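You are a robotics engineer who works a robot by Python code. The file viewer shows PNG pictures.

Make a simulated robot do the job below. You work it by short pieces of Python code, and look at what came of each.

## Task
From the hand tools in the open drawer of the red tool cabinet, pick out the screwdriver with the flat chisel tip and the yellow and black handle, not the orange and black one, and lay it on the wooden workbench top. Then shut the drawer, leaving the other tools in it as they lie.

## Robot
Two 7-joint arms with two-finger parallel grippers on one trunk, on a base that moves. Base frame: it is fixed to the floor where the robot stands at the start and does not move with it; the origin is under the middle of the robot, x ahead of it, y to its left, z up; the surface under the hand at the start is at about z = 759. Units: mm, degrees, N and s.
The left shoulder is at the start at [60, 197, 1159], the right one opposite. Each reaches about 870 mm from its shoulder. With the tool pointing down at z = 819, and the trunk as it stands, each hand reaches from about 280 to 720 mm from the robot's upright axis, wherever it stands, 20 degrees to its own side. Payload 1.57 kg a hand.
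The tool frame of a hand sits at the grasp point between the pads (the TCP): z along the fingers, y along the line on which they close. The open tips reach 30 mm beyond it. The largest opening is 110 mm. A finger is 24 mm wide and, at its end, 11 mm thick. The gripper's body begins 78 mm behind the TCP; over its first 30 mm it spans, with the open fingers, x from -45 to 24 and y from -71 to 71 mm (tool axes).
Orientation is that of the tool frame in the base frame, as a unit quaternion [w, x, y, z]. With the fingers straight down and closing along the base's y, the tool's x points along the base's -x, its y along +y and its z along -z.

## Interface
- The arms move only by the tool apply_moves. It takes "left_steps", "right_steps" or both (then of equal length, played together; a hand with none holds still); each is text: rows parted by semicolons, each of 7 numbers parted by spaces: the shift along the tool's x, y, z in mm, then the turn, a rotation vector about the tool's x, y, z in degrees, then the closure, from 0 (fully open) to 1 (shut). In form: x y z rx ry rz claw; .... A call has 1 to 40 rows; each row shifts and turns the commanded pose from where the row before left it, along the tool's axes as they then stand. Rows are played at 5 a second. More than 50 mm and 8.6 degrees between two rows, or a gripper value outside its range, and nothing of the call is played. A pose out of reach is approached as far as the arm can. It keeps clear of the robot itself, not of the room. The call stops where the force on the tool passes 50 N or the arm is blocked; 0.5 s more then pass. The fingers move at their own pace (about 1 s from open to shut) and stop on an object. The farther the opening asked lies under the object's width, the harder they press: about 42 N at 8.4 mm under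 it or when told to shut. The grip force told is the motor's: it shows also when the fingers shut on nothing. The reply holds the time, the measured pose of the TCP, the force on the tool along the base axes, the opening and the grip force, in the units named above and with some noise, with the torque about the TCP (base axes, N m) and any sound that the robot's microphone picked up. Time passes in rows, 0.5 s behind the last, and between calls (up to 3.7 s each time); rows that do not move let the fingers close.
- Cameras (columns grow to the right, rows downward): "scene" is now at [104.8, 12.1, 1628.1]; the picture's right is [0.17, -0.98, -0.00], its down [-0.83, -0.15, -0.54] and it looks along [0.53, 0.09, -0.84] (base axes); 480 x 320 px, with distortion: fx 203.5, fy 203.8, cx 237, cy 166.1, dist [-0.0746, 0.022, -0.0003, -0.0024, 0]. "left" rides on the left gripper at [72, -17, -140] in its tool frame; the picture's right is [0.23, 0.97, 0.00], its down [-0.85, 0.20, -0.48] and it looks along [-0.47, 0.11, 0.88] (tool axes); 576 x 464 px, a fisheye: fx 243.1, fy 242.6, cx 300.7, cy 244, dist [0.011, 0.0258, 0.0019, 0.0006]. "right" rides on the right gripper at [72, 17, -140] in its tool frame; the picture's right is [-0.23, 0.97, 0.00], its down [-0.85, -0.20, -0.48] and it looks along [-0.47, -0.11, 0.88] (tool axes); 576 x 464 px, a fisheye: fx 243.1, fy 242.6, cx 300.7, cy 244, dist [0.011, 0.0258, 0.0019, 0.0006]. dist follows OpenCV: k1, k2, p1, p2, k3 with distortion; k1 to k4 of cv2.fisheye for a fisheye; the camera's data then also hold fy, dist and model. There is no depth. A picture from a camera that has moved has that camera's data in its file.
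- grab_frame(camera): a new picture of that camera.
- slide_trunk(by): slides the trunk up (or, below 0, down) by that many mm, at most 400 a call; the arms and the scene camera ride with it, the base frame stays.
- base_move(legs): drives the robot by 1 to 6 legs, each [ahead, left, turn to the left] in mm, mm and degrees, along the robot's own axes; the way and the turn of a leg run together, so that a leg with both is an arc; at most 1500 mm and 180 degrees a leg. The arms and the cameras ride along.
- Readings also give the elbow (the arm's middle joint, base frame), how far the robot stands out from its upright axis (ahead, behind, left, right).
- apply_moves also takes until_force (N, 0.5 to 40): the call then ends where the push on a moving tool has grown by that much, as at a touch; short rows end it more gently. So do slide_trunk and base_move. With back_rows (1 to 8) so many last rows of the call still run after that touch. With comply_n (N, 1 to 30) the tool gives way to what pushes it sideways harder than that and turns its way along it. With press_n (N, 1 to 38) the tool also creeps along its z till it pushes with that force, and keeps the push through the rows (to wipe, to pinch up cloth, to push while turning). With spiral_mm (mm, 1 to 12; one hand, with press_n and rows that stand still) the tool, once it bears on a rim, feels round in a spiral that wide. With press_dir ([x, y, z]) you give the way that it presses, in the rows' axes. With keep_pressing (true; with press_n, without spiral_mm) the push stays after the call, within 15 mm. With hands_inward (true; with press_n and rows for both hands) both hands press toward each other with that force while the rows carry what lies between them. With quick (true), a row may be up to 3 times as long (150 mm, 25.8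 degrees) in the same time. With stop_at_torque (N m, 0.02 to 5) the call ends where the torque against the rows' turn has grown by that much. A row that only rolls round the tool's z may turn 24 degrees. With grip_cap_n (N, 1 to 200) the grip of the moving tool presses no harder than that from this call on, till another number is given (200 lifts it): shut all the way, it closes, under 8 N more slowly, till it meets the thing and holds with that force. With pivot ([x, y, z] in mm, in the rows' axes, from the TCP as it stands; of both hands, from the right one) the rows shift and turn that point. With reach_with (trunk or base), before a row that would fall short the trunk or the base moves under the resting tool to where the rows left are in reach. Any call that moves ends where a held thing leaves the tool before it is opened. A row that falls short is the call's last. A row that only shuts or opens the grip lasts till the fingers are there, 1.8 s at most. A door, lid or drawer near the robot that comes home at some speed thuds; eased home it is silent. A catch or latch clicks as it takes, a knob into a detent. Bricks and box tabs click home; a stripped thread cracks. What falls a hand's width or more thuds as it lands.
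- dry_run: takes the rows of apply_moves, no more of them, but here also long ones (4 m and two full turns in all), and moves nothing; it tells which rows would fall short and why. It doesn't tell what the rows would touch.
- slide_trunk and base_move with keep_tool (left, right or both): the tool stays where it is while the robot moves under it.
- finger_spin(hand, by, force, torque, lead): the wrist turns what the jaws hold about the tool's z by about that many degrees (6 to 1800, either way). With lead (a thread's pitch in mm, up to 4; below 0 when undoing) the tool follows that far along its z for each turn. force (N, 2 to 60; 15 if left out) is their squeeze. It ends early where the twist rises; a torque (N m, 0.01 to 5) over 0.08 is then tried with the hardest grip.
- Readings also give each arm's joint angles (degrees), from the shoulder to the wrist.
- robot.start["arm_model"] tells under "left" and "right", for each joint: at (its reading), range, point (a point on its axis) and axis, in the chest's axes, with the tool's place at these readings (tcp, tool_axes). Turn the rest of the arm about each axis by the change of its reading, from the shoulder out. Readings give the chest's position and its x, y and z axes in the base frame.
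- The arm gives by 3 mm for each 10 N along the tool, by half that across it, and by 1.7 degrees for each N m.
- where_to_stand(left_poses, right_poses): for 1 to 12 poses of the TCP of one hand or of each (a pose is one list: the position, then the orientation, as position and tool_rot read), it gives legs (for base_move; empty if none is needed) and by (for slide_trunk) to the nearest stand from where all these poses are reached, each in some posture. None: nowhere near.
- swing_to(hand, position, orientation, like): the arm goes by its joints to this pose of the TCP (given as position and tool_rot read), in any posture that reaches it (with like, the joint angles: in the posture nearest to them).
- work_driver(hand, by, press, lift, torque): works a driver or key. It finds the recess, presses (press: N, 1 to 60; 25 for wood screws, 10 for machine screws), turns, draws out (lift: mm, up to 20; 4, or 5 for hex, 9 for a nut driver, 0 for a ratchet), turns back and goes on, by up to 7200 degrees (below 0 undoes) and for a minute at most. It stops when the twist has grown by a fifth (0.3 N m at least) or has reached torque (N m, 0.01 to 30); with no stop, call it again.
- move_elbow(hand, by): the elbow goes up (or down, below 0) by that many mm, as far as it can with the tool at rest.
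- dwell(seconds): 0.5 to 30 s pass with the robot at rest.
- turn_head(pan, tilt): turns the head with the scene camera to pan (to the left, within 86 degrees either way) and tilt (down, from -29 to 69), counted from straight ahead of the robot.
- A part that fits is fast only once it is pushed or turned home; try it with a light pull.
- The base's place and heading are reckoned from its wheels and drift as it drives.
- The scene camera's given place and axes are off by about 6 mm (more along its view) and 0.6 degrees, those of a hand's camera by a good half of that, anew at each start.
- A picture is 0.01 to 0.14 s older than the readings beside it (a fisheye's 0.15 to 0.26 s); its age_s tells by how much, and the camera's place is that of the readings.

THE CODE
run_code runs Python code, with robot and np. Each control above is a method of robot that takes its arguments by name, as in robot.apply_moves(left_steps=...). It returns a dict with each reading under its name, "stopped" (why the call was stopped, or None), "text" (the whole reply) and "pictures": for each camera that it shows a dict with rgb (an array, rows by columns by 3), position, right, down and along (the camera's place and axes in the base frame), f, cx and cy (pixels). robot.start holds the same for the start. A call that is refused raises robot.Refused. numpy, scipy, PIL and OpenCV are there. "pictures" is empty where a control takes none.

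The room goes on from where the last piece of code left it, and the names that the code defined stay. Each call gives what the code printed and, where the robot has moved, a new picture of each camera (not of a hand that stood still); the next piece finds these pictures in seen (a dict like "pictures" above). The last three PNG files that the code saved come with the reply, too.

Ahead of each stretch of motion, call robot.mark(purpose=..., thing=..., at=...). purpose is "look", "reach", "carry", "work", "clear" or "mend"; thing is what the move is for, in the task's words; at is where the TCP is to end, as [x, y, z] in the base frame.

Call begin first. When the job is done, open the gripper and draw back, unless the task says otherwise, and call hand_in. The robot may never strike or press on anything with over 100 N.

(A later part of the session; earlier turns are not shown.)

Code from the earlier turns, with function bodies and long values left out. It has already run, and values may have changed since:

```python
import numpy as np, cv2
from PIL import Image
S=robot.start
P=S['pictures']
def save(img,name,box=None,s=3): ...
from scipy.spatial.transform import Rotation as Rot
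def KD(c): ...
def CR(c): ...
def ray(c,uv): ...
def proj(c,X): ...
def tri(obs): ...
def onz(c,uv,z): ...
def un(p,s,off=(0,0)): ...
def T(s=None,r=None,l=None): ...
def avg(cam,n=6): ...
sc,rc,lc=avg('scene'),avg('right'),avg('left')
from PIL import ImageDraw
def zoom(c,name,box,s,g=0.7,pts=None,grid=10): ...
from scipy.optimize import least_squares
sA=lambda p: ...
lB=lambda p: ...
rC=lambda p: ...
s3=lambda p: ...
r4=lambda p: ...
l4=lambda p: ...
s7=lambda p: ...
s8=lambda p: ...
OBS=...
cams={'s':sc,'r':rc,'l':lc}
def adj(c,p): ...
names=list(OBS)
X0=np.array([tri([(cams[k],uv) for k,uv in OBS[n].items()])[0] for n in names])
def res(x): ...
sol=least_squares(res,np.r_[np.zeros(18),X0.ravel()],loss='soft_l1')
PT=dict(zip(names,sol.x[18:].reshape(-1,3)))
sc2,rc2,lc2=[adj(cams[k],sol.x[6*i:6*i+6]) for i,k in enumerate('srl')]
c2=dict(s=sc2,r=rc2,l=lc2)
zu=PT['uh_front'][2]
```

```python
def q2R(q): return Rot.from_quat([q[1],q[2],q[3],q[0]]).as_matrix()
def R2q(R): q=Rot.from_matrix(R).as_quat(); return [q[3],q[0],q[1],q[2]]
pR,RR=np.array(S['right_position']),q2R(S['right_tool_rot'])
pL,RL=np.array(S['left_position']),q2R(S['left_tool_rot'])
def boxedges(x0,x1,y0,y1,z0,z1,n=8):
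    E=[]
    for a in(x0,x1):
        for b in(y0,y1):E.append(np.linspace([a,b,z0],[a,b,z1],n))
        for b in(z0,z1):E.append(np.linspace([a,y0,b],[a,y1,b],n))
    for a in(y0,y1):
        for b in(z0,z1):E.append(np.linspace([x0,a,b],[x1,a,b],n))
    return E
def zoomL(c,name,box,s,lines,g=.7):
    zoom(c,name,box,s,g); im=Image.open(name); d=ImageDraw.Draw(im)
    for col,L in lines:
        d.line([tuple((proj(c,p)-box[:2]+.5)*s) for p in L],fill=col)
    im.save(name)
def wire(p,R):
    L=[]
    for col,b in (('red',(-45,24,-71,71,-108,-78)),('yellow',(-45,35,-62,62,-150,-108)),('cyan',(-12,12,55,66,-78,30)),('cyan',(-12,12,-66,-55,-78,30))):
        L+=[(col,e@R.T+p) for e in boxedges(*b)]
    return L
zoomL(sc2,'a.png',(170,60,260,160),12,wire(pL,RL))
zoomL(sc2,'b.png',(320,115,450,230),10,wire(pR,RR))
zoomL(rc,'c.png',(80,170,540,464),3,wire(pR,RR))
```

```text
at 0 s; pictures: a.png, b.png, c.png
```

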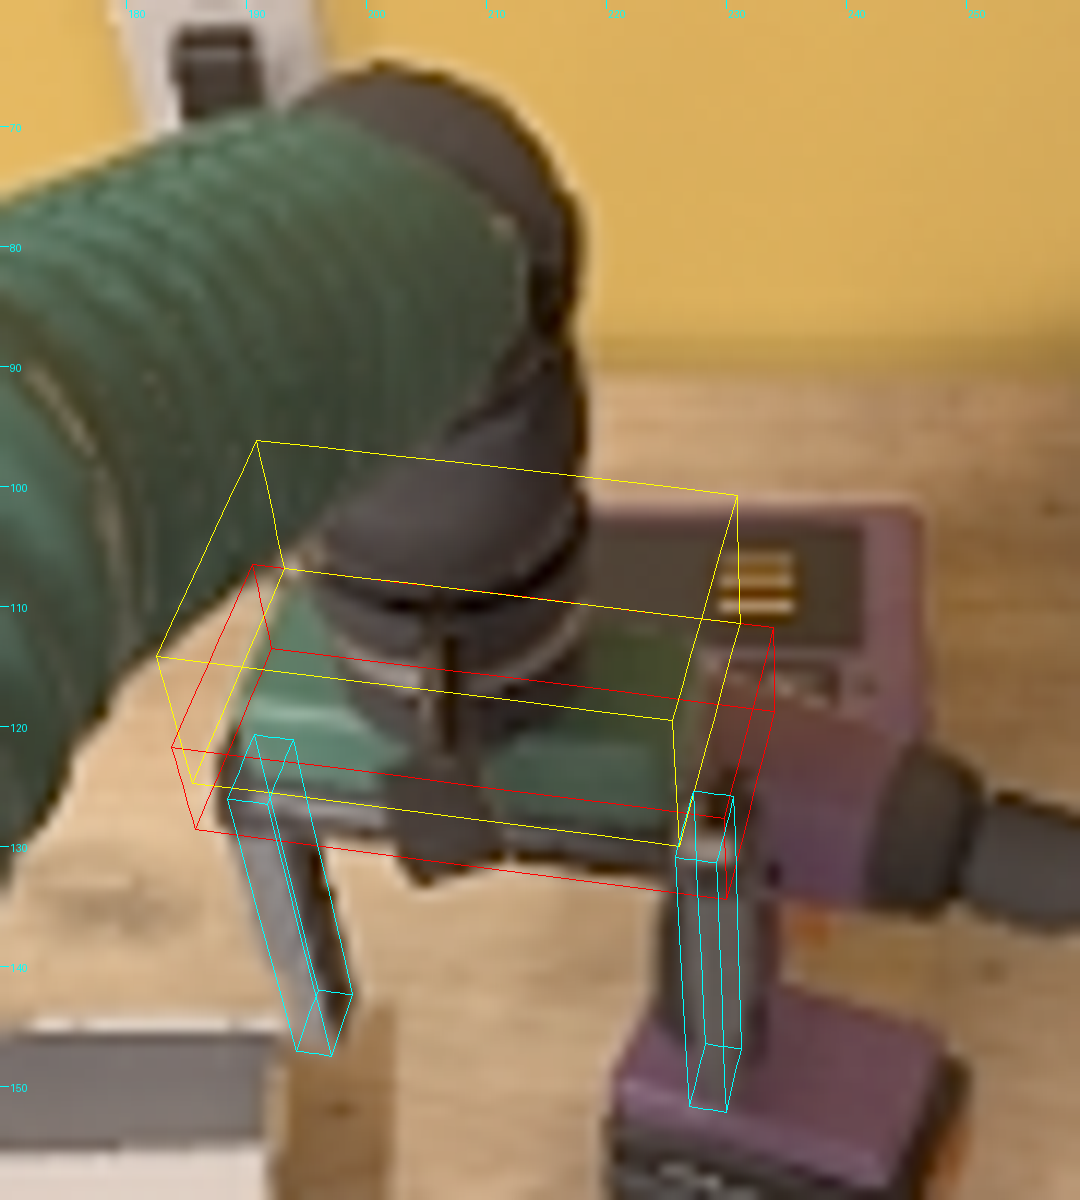

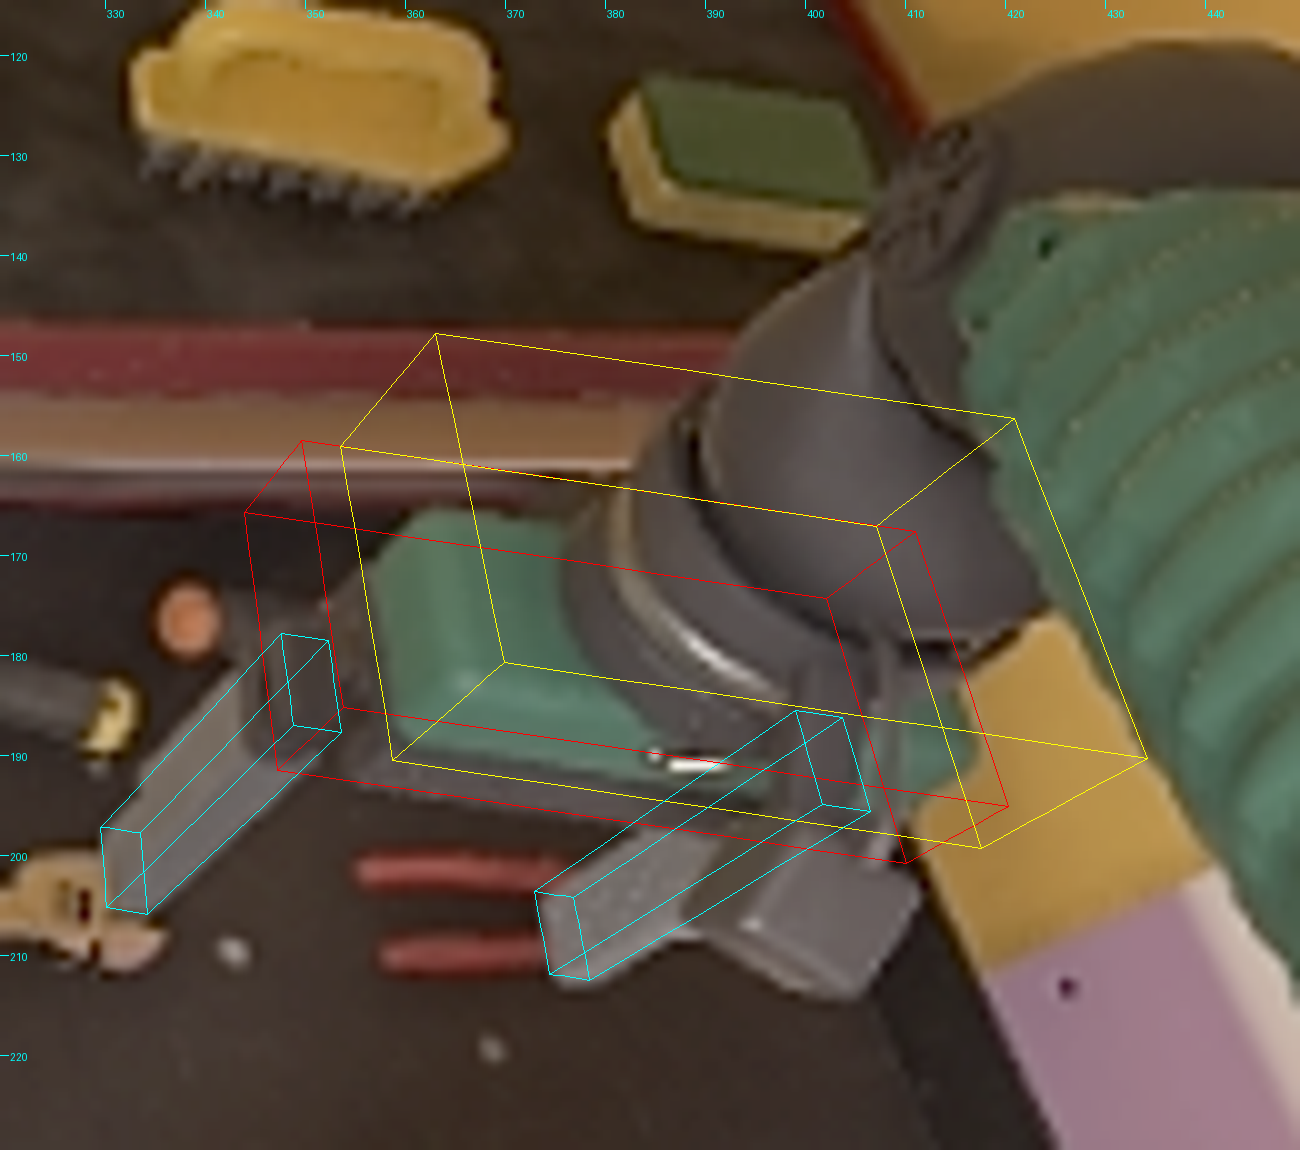

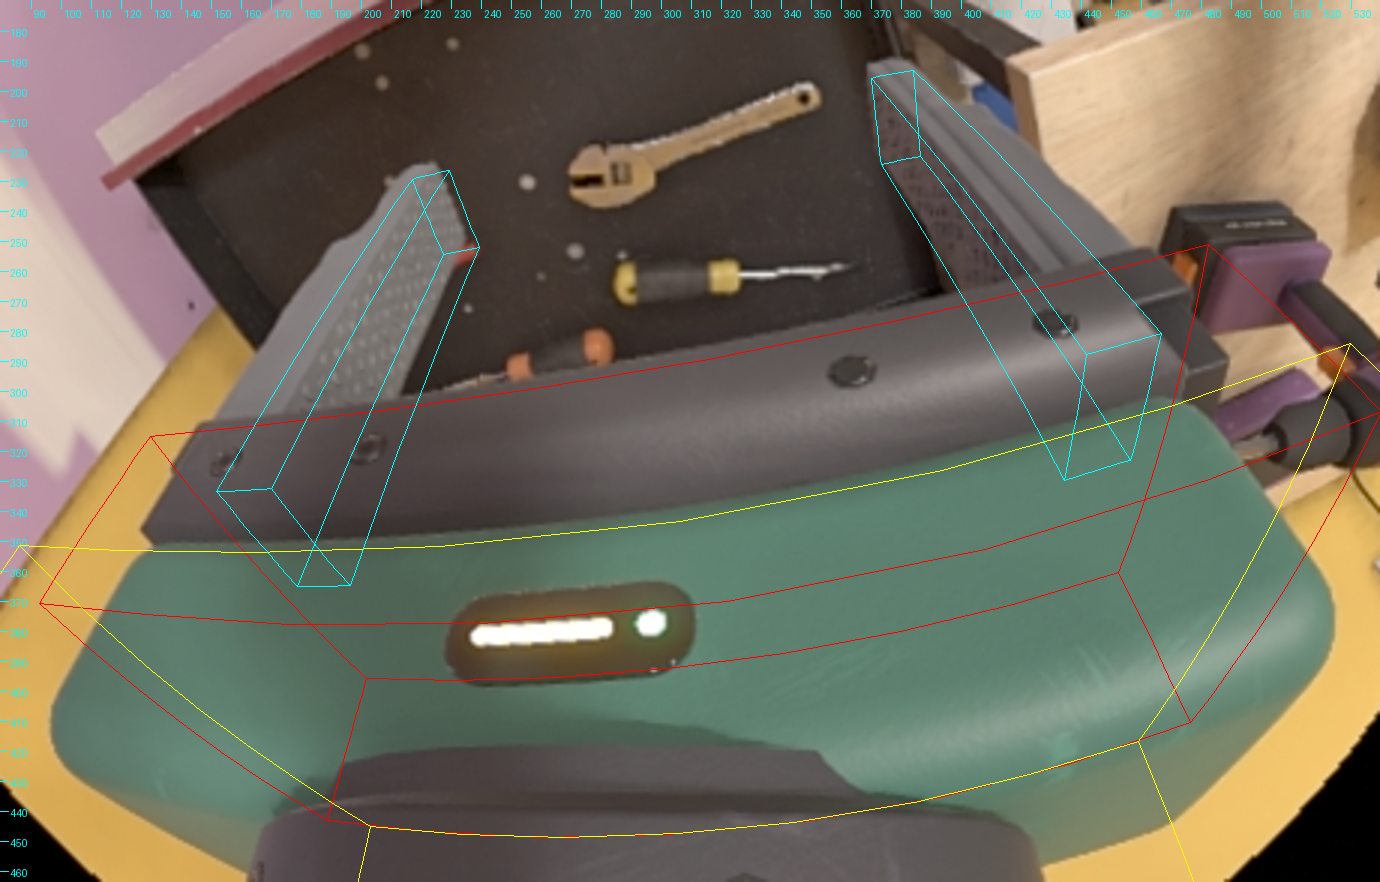

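```python
a=np.radians(9.55); N=np.array([np.cos(a),np.sin(a),0]); Lf=np.array([-np.sin(a),np.cos(a),0]); Z=np.array([0,0,1.])
def nl(p): return np.array([p@N,p@Lf,p[2]]).round(1)
def fromnl(n,l,z): return n*N+l*Lf+z*Z
for nm,p in dict(batL=(727,642),batR=(922,700),batBack=(955,610),box=(500,760),edge=(230,932),corner=(1118,945)).items():
    q=onz(sc2,s8(p),901); print(nm,q,nl(q))
print('bit',tri([(sc2,s8((1140,452))),(lc2,lB((300,1250)))]))
print('chuck',tri([(sc2,s8((1015,415))),(lc2,l4((405,1100))),(rc2,(516,314))]))
# screwdriver axis
for nm,ob in dict(butt=[(sc2,sA((789,521))),(rc2,rC((328,1108)))],b0=[(sc2,sA((742,511))),(rc2,rC((373,1106)))],b1=[(sc2,sA((620,476))),(rc2,rC((518,1095)))],tip=[(sc2,sA((345,403))),(rc2,rC((812,1072))),(lc2,lB((1057,778)))]).items():
    print(nm,tri(ob),onz(rc2,ob[1][1],775))
def ortho(c,name,n0,n1,l0,l1,z,s=3,g=.7):
    ns=np.arange(n1,n0,-1/s); ls=np.arange(l1,l0,-1/s)
    G=ns[:,None,None]*N+ls[None,:,None]*Lf+z*Z
    x=(G-c['position'])@CR(c); K,D=KD(c)
    if c['model']=='fisheye':
        r=np.hypot(x[...,0],x[...,1]);t=np.arctan2(r,x[...,2]);td=t*(1+D[0]*t**2+D[1]*t**4+D[2]*t**6+D[3]*t**8)
        u=c['cx']+c['f']*td*x[...,0]/r;v=c['cy']+c['fy']*td*x[...,1]/r
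    else:
        uv=cv2.projectPoints(x.reshape(-1,1,3),np.zeros(3),np.zeros(3),K,D)[0].reshape(x.shape[:2]+(2,));u,v=uv[...,0],uv[...,1]
    im=cv2.remap(c['rgb'],u.astype('f4'),v.astype('f4'),cv2.INTER_CUBIC)
    im=Image.fromarray((255*(im/255.)**g).astype('u1'));d=ImageDraw.Draw(im)
    for n in range(int(n0//20+1)*20,int(n1),20): d.line([0,(n1-n)*s,10,(n1-n)*s],fill='cyan');d.text((12,(n1-n)*s-5),str(n),fill='cyan')
    for l in range(int(l0//20+1)*20,int(l1),20): d.line([(l1-l)*s,0,(l1-l)*s,10],fill='cyan');d.text(((l1-l)*s-8,12),str(l),fill='cyan')
    im.save(name)
ortho(rc2,'a.png',200,680,-880,-160,770,2)
ortho(lc2,'b.png',400,750,-200,300,901,2)
```

```text
batL [588.7 161.9 901. ] [607.4  62.  901. ]
batR [570.2  51.8 901. ] [570.9 -43.5 901. ]
batBack [631.5  42.6 901. ] [629.8 -62.8 901. ]
box [495.6 262.5 901. ] [532.3 176.6 901. ]
edge [377.9 366.1 901. ] [433.4 298.3 901. ]
corner [447.  -63.8 901. ] [ 430.2 -137.1  901. ]
bit (array([ 576.9,  -33. , 1107.5]), [1.7, 1.7])
chuck (array([ 592.1,   22. , 1102.5]), [2.2, 1.1, 1.2])
butt (array([ 603.5, -371.1,  790.3]), [1.2, 1.2]) [ 611.6 -374.3  775. ]
b0 (array([ 614.6, -355.2,  776.2]), [0.2, 0.2]) [ 615.  -355.4  775. ]
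b1 (array([ 619.1, -293.7,  783.5]), [0.6, 0.6]) [ 623.9 -294.2  775. ]
tip (array([ 650.1, -165.6,  763. ]), [1.1, 1.4, 1.3]) [ 643.  -168.5  775. ]
at 0 s; pictures: a.png, b.png
```

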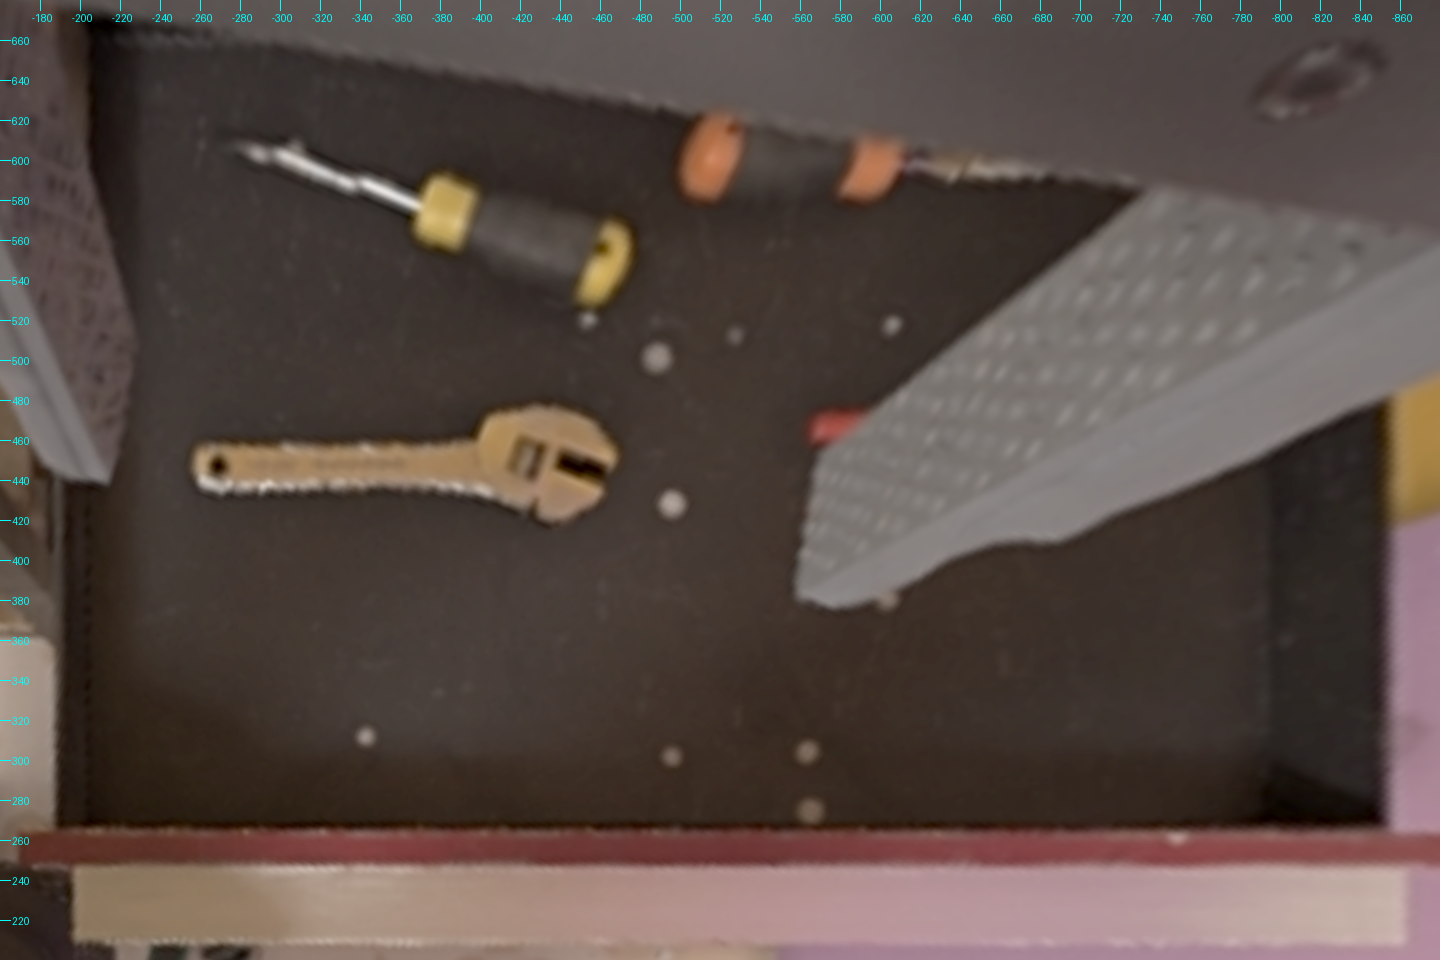

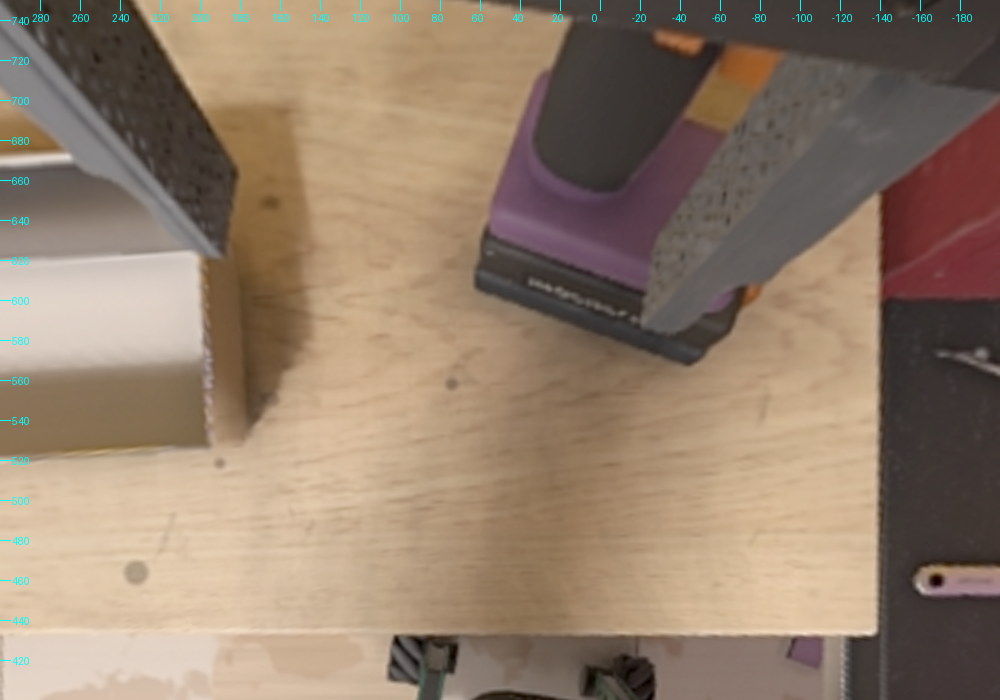

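```python
from scipy.spatial.transform import Slerp
from scipy.interpolate import CubicSpline, BSpline
def boxpts(x0,x1,y0,y1,z0,z1): return np.vstack(boxedges(x0,x1,y0,y1,z0,z1,10))
def gpts(w):
    h=w/2
    f=np.vstack([boxpts(-12,12,s*h,s*(h+11),0,30) for s in(1,-1)]+[boxpts(-14,14,s*h,s*(h+20),-78,0) for s in(1,-1)])
    t=np.linspace(0,2*np.pi,24)
    cyl=np.vstack([np.c_[r*np.cos(t),r*np.sin(t),np.full(24,z)] for z,r in [(-130,38),(-150,38),(-170,38),(-190,40),(-215,48),(-243,52),(-270,48)]])
    b=np.vstack([boxpts(-26,26,-63,63,-128,-78),boxpts(-45,0,-40,40,-128,-78),boxpts(50,98,-5,40,-170,-122),cyl])
    return f,b
def bdist(Pn,lo,hi):
    d=np.maximum(np.maximum(np.array(lo)-Pn,Pn-np.array(hi)),0); return np.linalg.norm(d,axis=1).min()
OB=dict(uh=([588,-803,904],[622,-206,929]),cab=([622,-850,830],[1100,-160,972]),bench=([433,-138,865],[1100,1500,901]),drill=([560,-135,901],[700,110,1140]),dfront=([212,-830,745],[264,-183,826]),lhand=([470,0,1045],[620,160,1400]))
M=np.stack([N,Lf,Z],1)
def clear(p,R,w,ob=OB):
    f,b=gpts(w); A=(np.vstack([f,b])@R.T+p)@M
    return {k:round(bdist(A,*v)) for k,v in ob.items()},round(A[:,2].min(),1)
def Rgrasp(yaw,phi,th):
    ax=np.array([np.sin(np.radians(yaw)),np.cos(np.radians(yaw)),0])
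    x=-ax;z=-Z;y=np.cross(z,x);R0=np.stack([x,y,z],1)
    R=Rot.from_rotvec(y*np.radians(-phi)).as_matrix()@R0
    if R[:,2]@ax<0: R=Rot.from_rotvec(y*np.radians(phi)).as_matrix()@R0
    R1=Rot.from_rotvec(ax*np.radians(-th)).as_matrix()@R
    return R1
H=np.array([619.3,-324,777.5])
for phi,th in[(0,20),(0,25),(20,15),(20,20),(30,10),(30,15),(30,18),(35,12),(35,15),(40,10),(40,15),(45,10)]:
    R=Rgrasp(10.8,phi,th)
    for d in np.arange(0,40,.5):
        p=H-d*R[:,2]
        if clear(p,R,56)[1]>=762:break
    print(phi,th,'handle centre at tool z',d,R[:,2].round(2),clear(p,R,56)[0],'approach',min(clear(p-s*R[:,2],R,56)[0]['uh'] for s in range(0,200,10)))
```

```text
0 20 handle centre at tool z 28.0 [ 0.34 -0.06 -0.94] {'uh': 2, 'cab': 29, 'bench': 211, 'drill': 219, 'dfront': 192, 'lhand': 339} approach 2
0 25 handle centre at tool z 31.5 [ 0.42 -0.08 -0.91] {'uh': 12, 'cab': 32, 'bench': 206, 'drill': 219, 'dfront': 180, 'lhand': 332} approach 12
20 15 handle centre at tool z 28.5 [ 0.3   0.29 -0.91] {'uh': 7, 'cab': 30, 'bench': 255, 'drill': 267, 'dfront': 185, 'lhand': 422} approach 7
20 20 handle centre at tool z 32.0 [ 0.38  0.28 -0.88] {'uh': 16, 'cab': 33, 'bench': 253, 'drill': 268, 'dfront': 173, 'lhand': 420} approach 16
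30 10 handle centre at tool z 27.0 [ 0.24  0.46 -0.85] {'uh': 5, 'cab': 30, 'bench': 275, 'drill': 287, 'dfront': 184, 'lhand': 445} approach 5
30 15 handle centre at tool z 30.5 [ 0.31  0.45 -0.84] {'uh': 13, 'cab': 32, 'bench': 275, 'drill': 288, 'dfront': 173, 'lhand': 445} approach 13
30 18 handle centre at tool z 33.0 [ 0.36  0.44 -0.82] {'uh': 18, 'cab': 34, 'bench': 274, 'drill': 289, 'dfront': 167, 'lhand': 444} approach 18
35 12 handle centre at tool z 29.5 [ 0.27  0.53 -0.8 ] {'uh': 12, 'cab': 31, 'bench': 276, 'drill': 295, 'dfront': 174, 'lhand': 454} approach 12
35 15 handle centre at tool z 32.0 [ 0.32  0.52 -0.79] {'uh': 17, 'cab': 33, 'bench': 277, 'drill': 296, 'dfront': 169, 'lhand': 454} approach 17
40 10 handle centre at tool z 28.5 [ 0.25  0.61 -0.75] {'uh': 13, 'cab': 32, 'bench': 275, 'drill': 294, 'dfront': 174, 'lhand': 464} approach 13
40 15 handle centre at tool z 33.0 [ 0.32  0.59 -0.74] {'uh': 20, 'cab': 34, 'bench': 278, 'drill': 296, 'dfront': 166, 'lhand': 464} approach 20
45 10 handle centre at tool z 29.5 [ 0.25  0.67 -0.7 ] {'uh': 18, 'cab': 33, 'bench': 276, 'drill': 294, 'dfront': 172, 'lhand': 474} approach 18
at 0 s; pictures: none, as the robot has not moved
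```

```python
def rows_from(poses,p0,R0):
    out=[];p,R=np.array(p0,float),R0
    for q,Q,c in poses:
        d=R.T@(q-p); r=np.degrees(Rot.from_matrix(R.T@Q).as_rotvec())
        out.append(' '.join('%.3f'%v for v in [*d,*r,c])); p,R=q,Q
    return '; '.join(out)
def ease(n,a=.25,b=.3):
    t=(np.arange(n)+.5)/n; v=np.minimum(1,np.minimum(np.sin(np.pi/2*np.minimum(t/a,1)) if a else 1,np.sin(np.pi/2*np.minimum((1-t)/b,1)) if b else 1))*np.ones(n)
    return np.cumsum(v)/v.sum()
def curve(keys,vmax=42,wmax=7.5,a=.25,b=.3):
    # keys: (p,R,c) control poses of a clamped B-spline
    k=min(2,len(keys)-1); n=len(keys); kn=np.r_[np.zeros(k),np.linspace(0,1,n-k+1),np.ones(k)]
    R0=keys[0][1]
    C=np.array([np.r_[p,Rot.from_matrix(R0.T@R).as_rotvec(),c] for p,R,c in keys])
    u=np.linspace(0,1,600);X=BSpline(kn,C,k)(u)
    ds=np.maximum(np.linalg.norm(np.diff(X[:,:3],axis=0),axis=1)/vmax,np.degrees(np.linalg.norm(np.diff(X[:,3:6],axis=0),axis=1))/wmax)
    s=np.r_[0,np.cumsum(ds)]
    m=2
    while np.diff(np.r_[0,ease(m,a,b)]).max()*s[-1]>1:m+=1
    Y=BSpline(kn,C,k)(np.interp(ease(m,a,b)*s[-1],s,u))
    return [(y[:3],R0@Rot.from_rotvec(y[3:6]).as_matrix(),float(np.clip(y[6],0,1))) for y in Y]
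cl=lambda w:1-w/110
def pathclear(path,ob=OB):
    cs=[clear(p,R,110*(1-c),ob) for p,R,c in path]
    return {k:min(c[0][k] for c in cs) for k in ob},min(c[1] for c in cs),len(path)
Rg=Rgrasp(10.8,42,11); pg=H-28*Rg[:,2]; ppre=pg-75*Rg[:,2]
print(pg,ppre,clear(pg,Rg,56),clear(pg,Rg,44))
path1=curve([(pR,RR,0),(pg-210*Rg[:,2]-25*N,Rg,cl(58)),(ppre,Rg,cl(58))])
print(pathclear(path1))
print(robot.dry_run(right_steps=rows_from(path1+[(pg,Rg,cl(58))],pR,RR))['text'])
Hp=fromnl(497,-30,901+18.5); pp=pg+Hp-H
def Rpush(t):
    t=np.radians(t); z=np.sin(t)*N-np.cos(t)*Z; return np.stack([np.cross(Lf,z),Lf,z],1)
for t,l in[(35,-500),(45,-500),(35,-430)]:
    Rp=Rpush(t); tip=lambda n,z:fromnl(n,l,z)-30*Rp[:,2]
    seq=[(ppre,Rg,.5),(pg,Rg,.5),(pp+60*Z,Rg,.5),(pp,Rg,.5),(tip(180,900),Rp,1),(tip(180,805),Rp,1),(tip(380,805),Rp,1),(tip(585,805),Rp,1)]
    print(t,l,robot.dry_run(right_steps=rows_from(seq,pR,RR))['text'])
print(clear(pp,Rg,60))
```

```text
[ 611.88924994 -341.65982494  797.92575253] [ 592.03902656 -388.96292746  852.63758968] ({'uh': 16, 'cab': 32, 'bench': 276, 'drill': 294, 'dfront': 172, 'lhand': 468}, np.float64(760.7)) ({'uh': 16, 'cab': 38, 'bench': 277, 'drill': 295, 'dfront': 172, 'lhand': 468}, np.float64(761.9))
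({'uh': 34, 'cab': 53, 'bench': 269, 'drill': 256, 'dfront': 153, 'lhand': 292}, np.float64(815.2), 17)
every row is in reach
35 -500 right hand would fall short: row 5, 6 (row 5: joint 4, 7 at its end (1 is at the shoulder); short by 362.0 mm and 47.0 degrees; another posture of the arm reaches the last pose; with reach_with the robot looks for a place from which the rows are in reach)
45 -500 right hand would fall short: row 5, 6 (row 5: joint 4, 7 at its end (1 is at the shoulder); short by 375.0 mm and 47.0 degrees; another posture of the arm reaches the last pose; with reach_with the robot looks for a place from which the rows are in reach)
35 -430 right hand would fall short: row 5, 6, 7 (row 5: joint 4, 7 at its end (1 is at the shoulder); short by 343.0 mm and 48.0 degrees; another posture of the arm reaches the last pose; with reach_with the robot looks for a place from which the rows are in reach)
({'uh': 123, 'cab': 115, 'bench': 1, 'drill': 23, 'dfront': 183, 'lhand': 60}, np.float64(902.3))
at 0 s; pictures: scene
```

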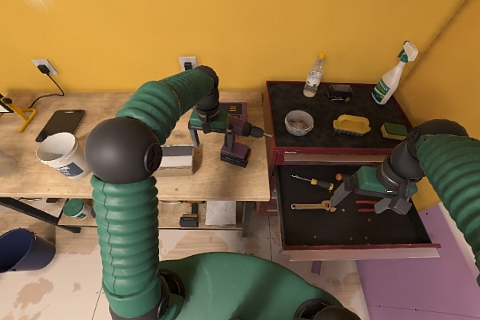

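```python
cur=[pR.copy(),RR.copy(),0.]
def show(r):
    print({k:r[k] for k in('stopped','t','right_position','right_tool_rot','right_ft_force','right_ft_torque','right_width','right_gripper_force','right_joint angles','right_elbow','chest position') if k in r})
    print([l for l in r['text'].split('\n') if not l.startswith(('left_','right_','t:','trunk t','robot x','stands','chest','head'))])
def go(path,**kw):
    r=robot.apply_moves(right_steps=rows_from(path,cur[0],cur[1]),**kw)
    if r['stopped']: cur[:]=[np.array(r['right_position']),q2R(r['right_tool_rot']),path[-1][2]]
    else: cur[:]=path[-1]
    show(r); print('cmd',cur[0].round(1),'rot err',np.degrees(Rot.from_matrix(cur[1].T@q2R(r['right_tool_rot'])).as_rotvec()).round(2))
    return r
robot.mark(purpose='reach',thing='screwdriver with the yellow and black handle',at=[float(v) for v in pg])
r1=go(path1)
h1=avg('right',4); s1=avg('scene',4)
zoom(h1,'a.png',(180,80,440,340),5,pts=[H,PT['collar'],PT['shaft0'],PT['hhole'],PT['whole']]+[PT['f%d'%i] for i in(3,4,5,9)])
zoom(s1,'b.png',(260,120,460,280),7)
```

```text
{'stopped': None, 't': 4.4, 'right_position': [591.1, -388.6, 851.5], 'right_tool_rot': [0.333, -0.619, 0.693, 0.159], 'right_ft_force': [-0.3, 0.7, 0.2], 'right_ft_torque': [0.0, -0.02, 0.0], 'right_width': 59.9, 'right_gripper_force': 0.1, 'right_joint angles': [36.9, 77.4, 0.9, 50.2, 43.7, 71.4, -141.9], 'right_elbow': [308.6, -379.6, 1197.3], 'chest position': [4.0, -2.5, 1159.1]}
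["right joints allow a turn about the tool's z of: [320.0, -30.0]"]
cmd [ 592.  -389.   852.6] rot err [ 0.01 -0.17 -0.09]
at 4 s; pictures: scene, right, a.png, b.png
```

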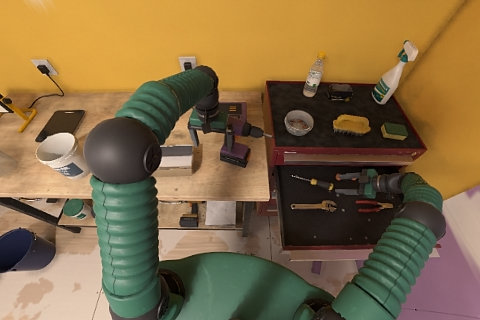

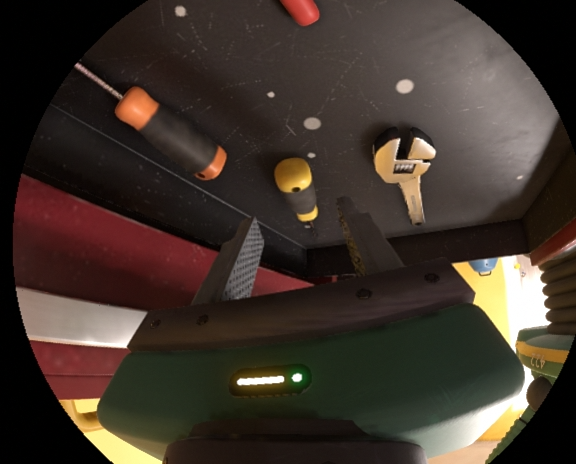

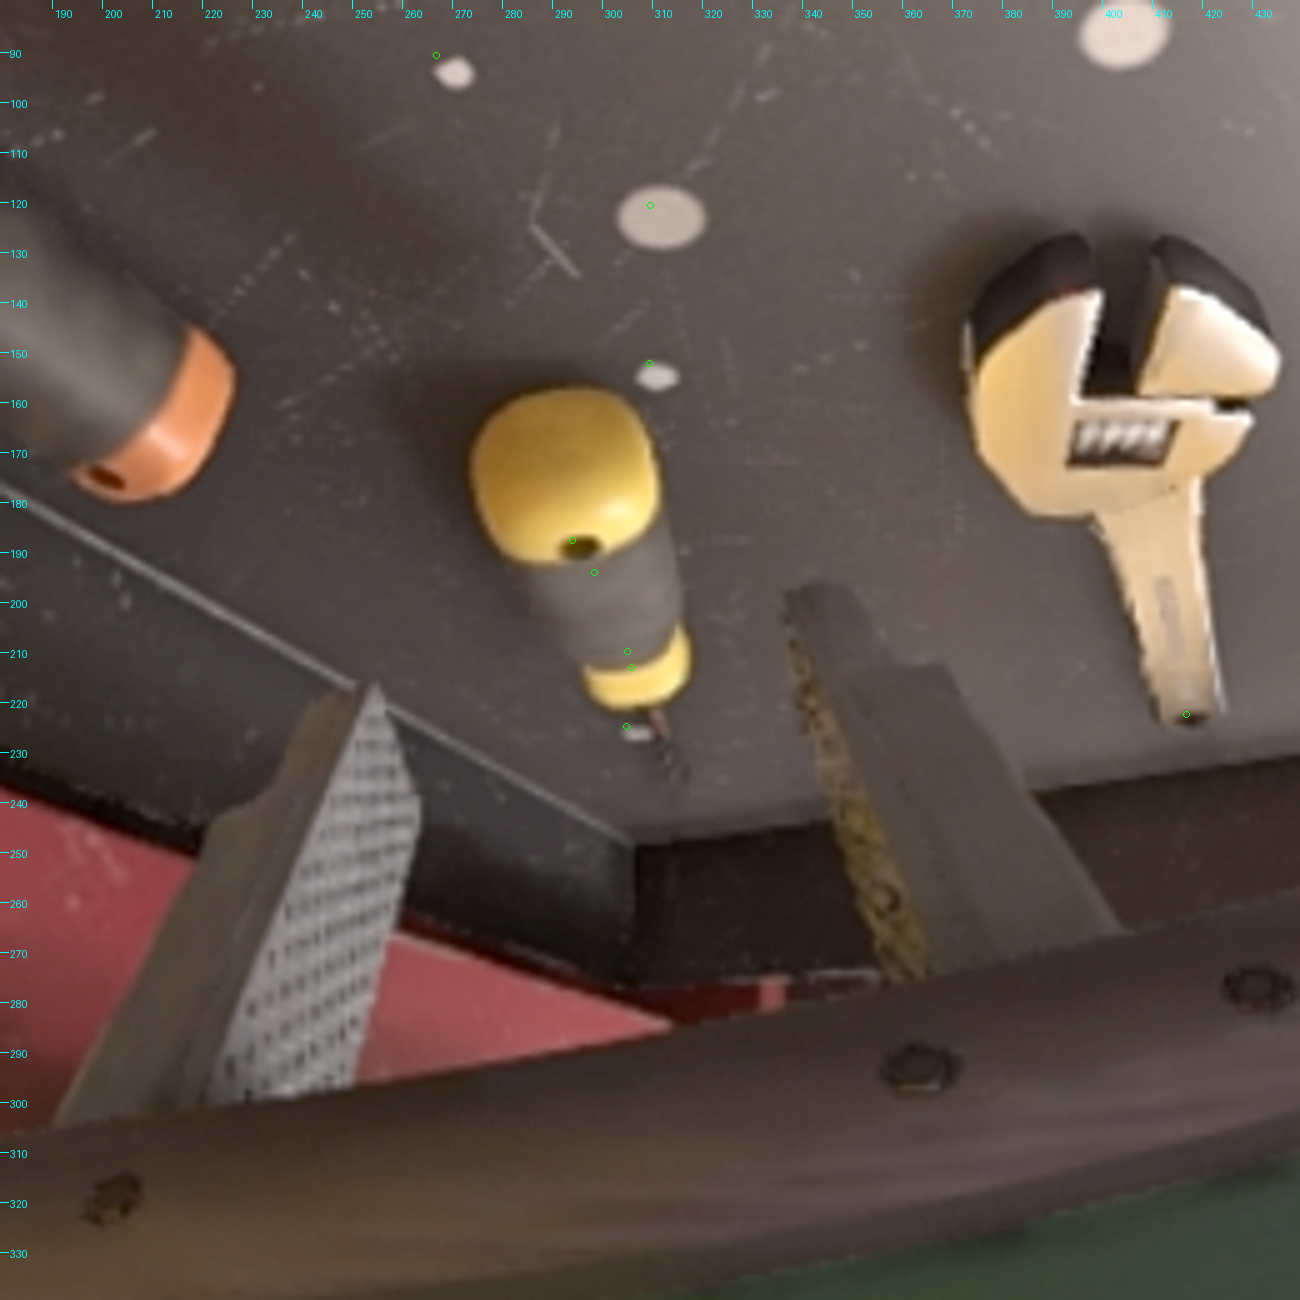

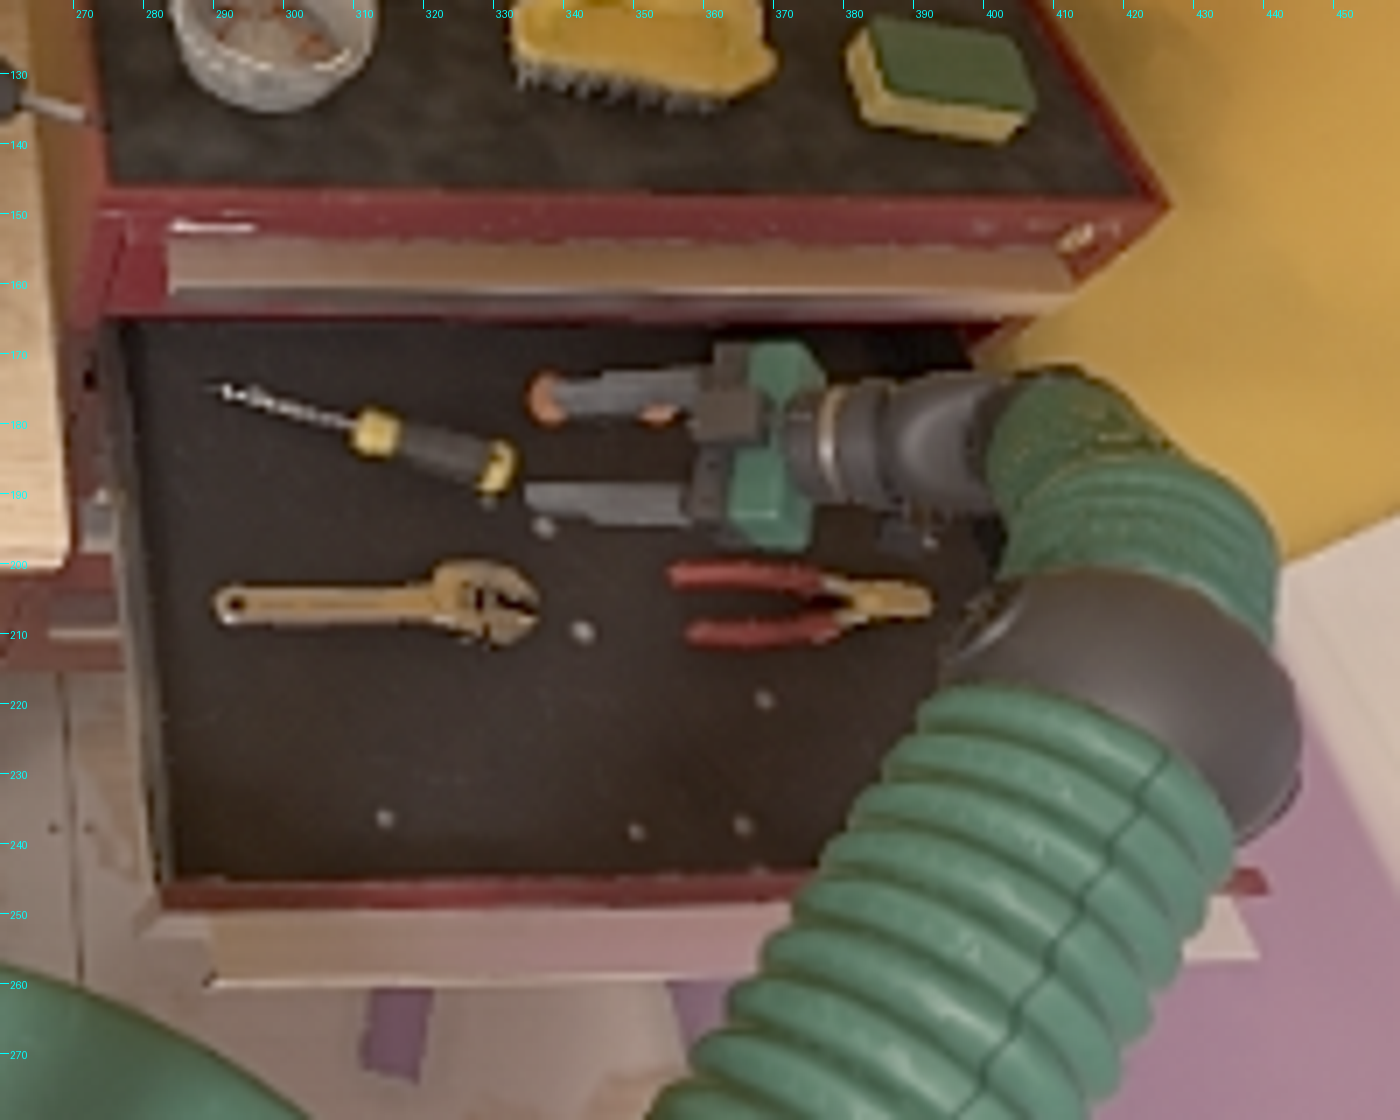

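```python
h5=lambda p:un(p,5,(180,80))
p1,R1=np.array(r1['right_position']),q2R(r1['right_tool_rot'])
for t,uv in [((12,-30,30),(375,683)),((-12,-30,30),(420,805)),((12,30,30),(780,592)),((-12,30,30),(805,730))]:
    print(t,proj(h1,p1+R1@t).round(1),np.round(h5(uv),1))
print('cam in tool',R1.T@(h1['position']-p1),RR.T@(rc['position']-pR))
for n,uv in dict(f3=(657,376),f4=(661,217),f5=(455,73),f9=(638,733),f2=(1124,32),whole=(1188,718),hhole=(580,547)).items(): OBS[n]['h']=h5(uv)
OBS['f6']['h']=(180.3,11.5)
def adjT(c,R,p): return adj(c,np.r_[R@p[:3],R@p[3:]])
def mk(x): return dict(s=adj(sc,x[:6]),r=adjT(rc,RR,x[6:12]),l=adj(lc,x[12:18]),h=adjT(h1,R1,x[6:12]+x[18:24]))
def res2(x):
    cs=mk(x);X=x[24:].reshape(-1,3);r=[]
    for n,p in zip(names,X):
        for k,uv in OBS[n].items(): r+=list((proj(cs[k],p)-uv)/0.4)
        if n[0]=='f': r.append((p[2]-np.mean(X[:9,2]))/0.3)
    r.append((np.mean(X[:9,2])-759)/4)
    m=(proj(cs['h'],p1+R1@[12,-30,30])+proj(cs['h'],p1+R1@[12,30,30]))/2-(np.array(h5((375,683)))+h5((780,592)))/2
    r.append((m@[.974,-.227])/.6)
    r+=list(x[:3]/5)+list(x[3:6]/.45)+list(x[18:21]/.6)+list(x[21:24]/.12)
    for o in(6,12): r+=list(x[o:o+3]/2.5)+list(x[o+3:o+6]/.3)
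    return np.array(r)
sol2=least_squares(res2,np.r_[np.zeros(24),sol.x[18:]],loss='soft_l1')
print(sol2.x[:24].reshape(4,6).round(2),sol2.cost)
PT2=dict(zip(names,sol2.x[24:].reshape(-1,3)));C2=mk(sol2.x)
for n in('f3','f4','f9','hhole','collar','shaft0','uh_front','knot','tcorner','dh_L','dh_R'):print(n,PT2[n].round(1),nl(PT2[n]))
b=tri([(C2['h'],h5((566,474))),(C2['r'],rC((362,1106))),(C2['s'],sA((752,514)))]);print('butt centre',b,'width',187/5/243*np.linalg.norm(b[0]-C2['h']['position']))
for q in(b[0],PT2['collar'],PT2['shaft0']):print('in grasp frame',(Rg.T@(q-pg)).round(1))
```

```text
(12, -30, 30) [257.4 215.1] [254.6 216.2]
(-12, -30, 30) [266.3 242.1] [263.6 240.6]
(12, 30, 30) [335.1 198. ] [335.6 198. ]
(-12, 30, 30) [340.2 226.6] [340.6 225.6]
cam in tool [  71.01062846   17.03491386 -141.07934773] [  73.67765292   16.7        -138.75292235]
[[ 1.79 -2.01  4.24 -0.34 -0.02 -0.15]
 [-0.35  0.62  0.17 -0.2  -0.06  0.13]
 [-2.47  0.56 -0.07 -0.23  0.33  0.15]
 [ 0.07 -0.06 -0.08  0.02  0.01  0.03]] 12.995258006391914
f3 [ 592.1 -361.3  760.8] [ 523.9 -454.5  760.8]
f4 [ 579.  -399.3  760.7] [ 504.7 -489.8  760.7]
f9 [ 651.8 -199.4  760.9] [ 609.6 -304.7  760.9]
hhole [ 607.8 -356.1  792.1] [ 540.3 -452.   792.1]
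collar [ 624.2 -279.4  776.3] [ 569.1 -379.1  776.3]
shaft0 [ 627.8 -266.4  774. ] [ 574.9 -366.8  774. ]
uh_front [ 612.5 -106.7  929.3] [ 586.3 -206.8  929.3]
knot [417.2 305.5 902.9] [462.1 232.  902.9]
tcorner [448.7 -63.2 901.1] [ 432.  -136.8  901.1]
dh_L [ 242.  -167.3  826.2] [ 210.9 -205.1  826.2]
dh_R [ 342.2 -754.5  824.4] [ 212.3 -800.8  824.4]
butt centre (array([ 611.1, -357.9,  777.2]), [0.6, 0.2, 0.7]) width 34.62909626881092
in grasp frame [25.9  1.7  4.7]
in grasp frame [-32.9   3.7  58.3]
in grasp frame [-41.3   3.   69.1]
at 4 s; pictures: none, as the robot has not moved
```

```python
pg2=pg+2.5*Rg[:,1]; pg2=pg2+(762.8-clear(pg2,Rg,50)[1])*Z
print(pg2,clear(pg2,Rg,50))
path=curve([tuple(cur),(pg2-35*Rg[:,2],Rg,cl(50)),(pg2,Rg,cl(50))],vmax=16,b=.5)
path+=[(pg2,Rg,cl(50)),(pg2,Rg,cl(38)),(pg2,Rg,cl(20)),(pg2,Rg,cl(20))]
robot.mark(purpose='reach',thing='screwdriver with the yellow and black handle',at=[float(v) for v in pg2])
r2=go(path)
h2=avg('right',3); s2=avg('scene',3)
zoom(h2,'a.png',(180,80,440,340),4)
zoom(s2,'b.png',(260,120,460,280),6)
```

```text
[ 609.47865027 -341.19997846  799.44873005] ({'uh': 18, 'cab': 37, 'bench': 275, 'drill': 293, 'dfront': 170, 'lhand': 466}, np.float64(762.8))
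{'stopped': None, 't': 7.4, 'right_position': [608.1, -340.3, 799.7], 'right_tool_rot': [0.331, -0.621, 0.692, 0.159], 'right_ft_force': [-0.7, 0.2, 0.4], 'right_ft_torque': [-0.02, -0.03, 0.0], 'right_width': 31.2, 'right_gripper_force': 41.8, 'right_joint angles': [32.0, 83.4, 1.0, 49.1, 47.0, 65.1, -143.0], 'right_elbow': [324.3, -364.0, 1162.8], 'chest position': [3.6, -0.1, 1160.1]}
["right joints allow a turn about the tool's z of: [320.0, -30.0]"]
cmd [ 609.5 -341.2  799.4] rot err [-0.23 -0.01 -0.29]
at 7 s; pictures: scene, right, a.png, b.png
```

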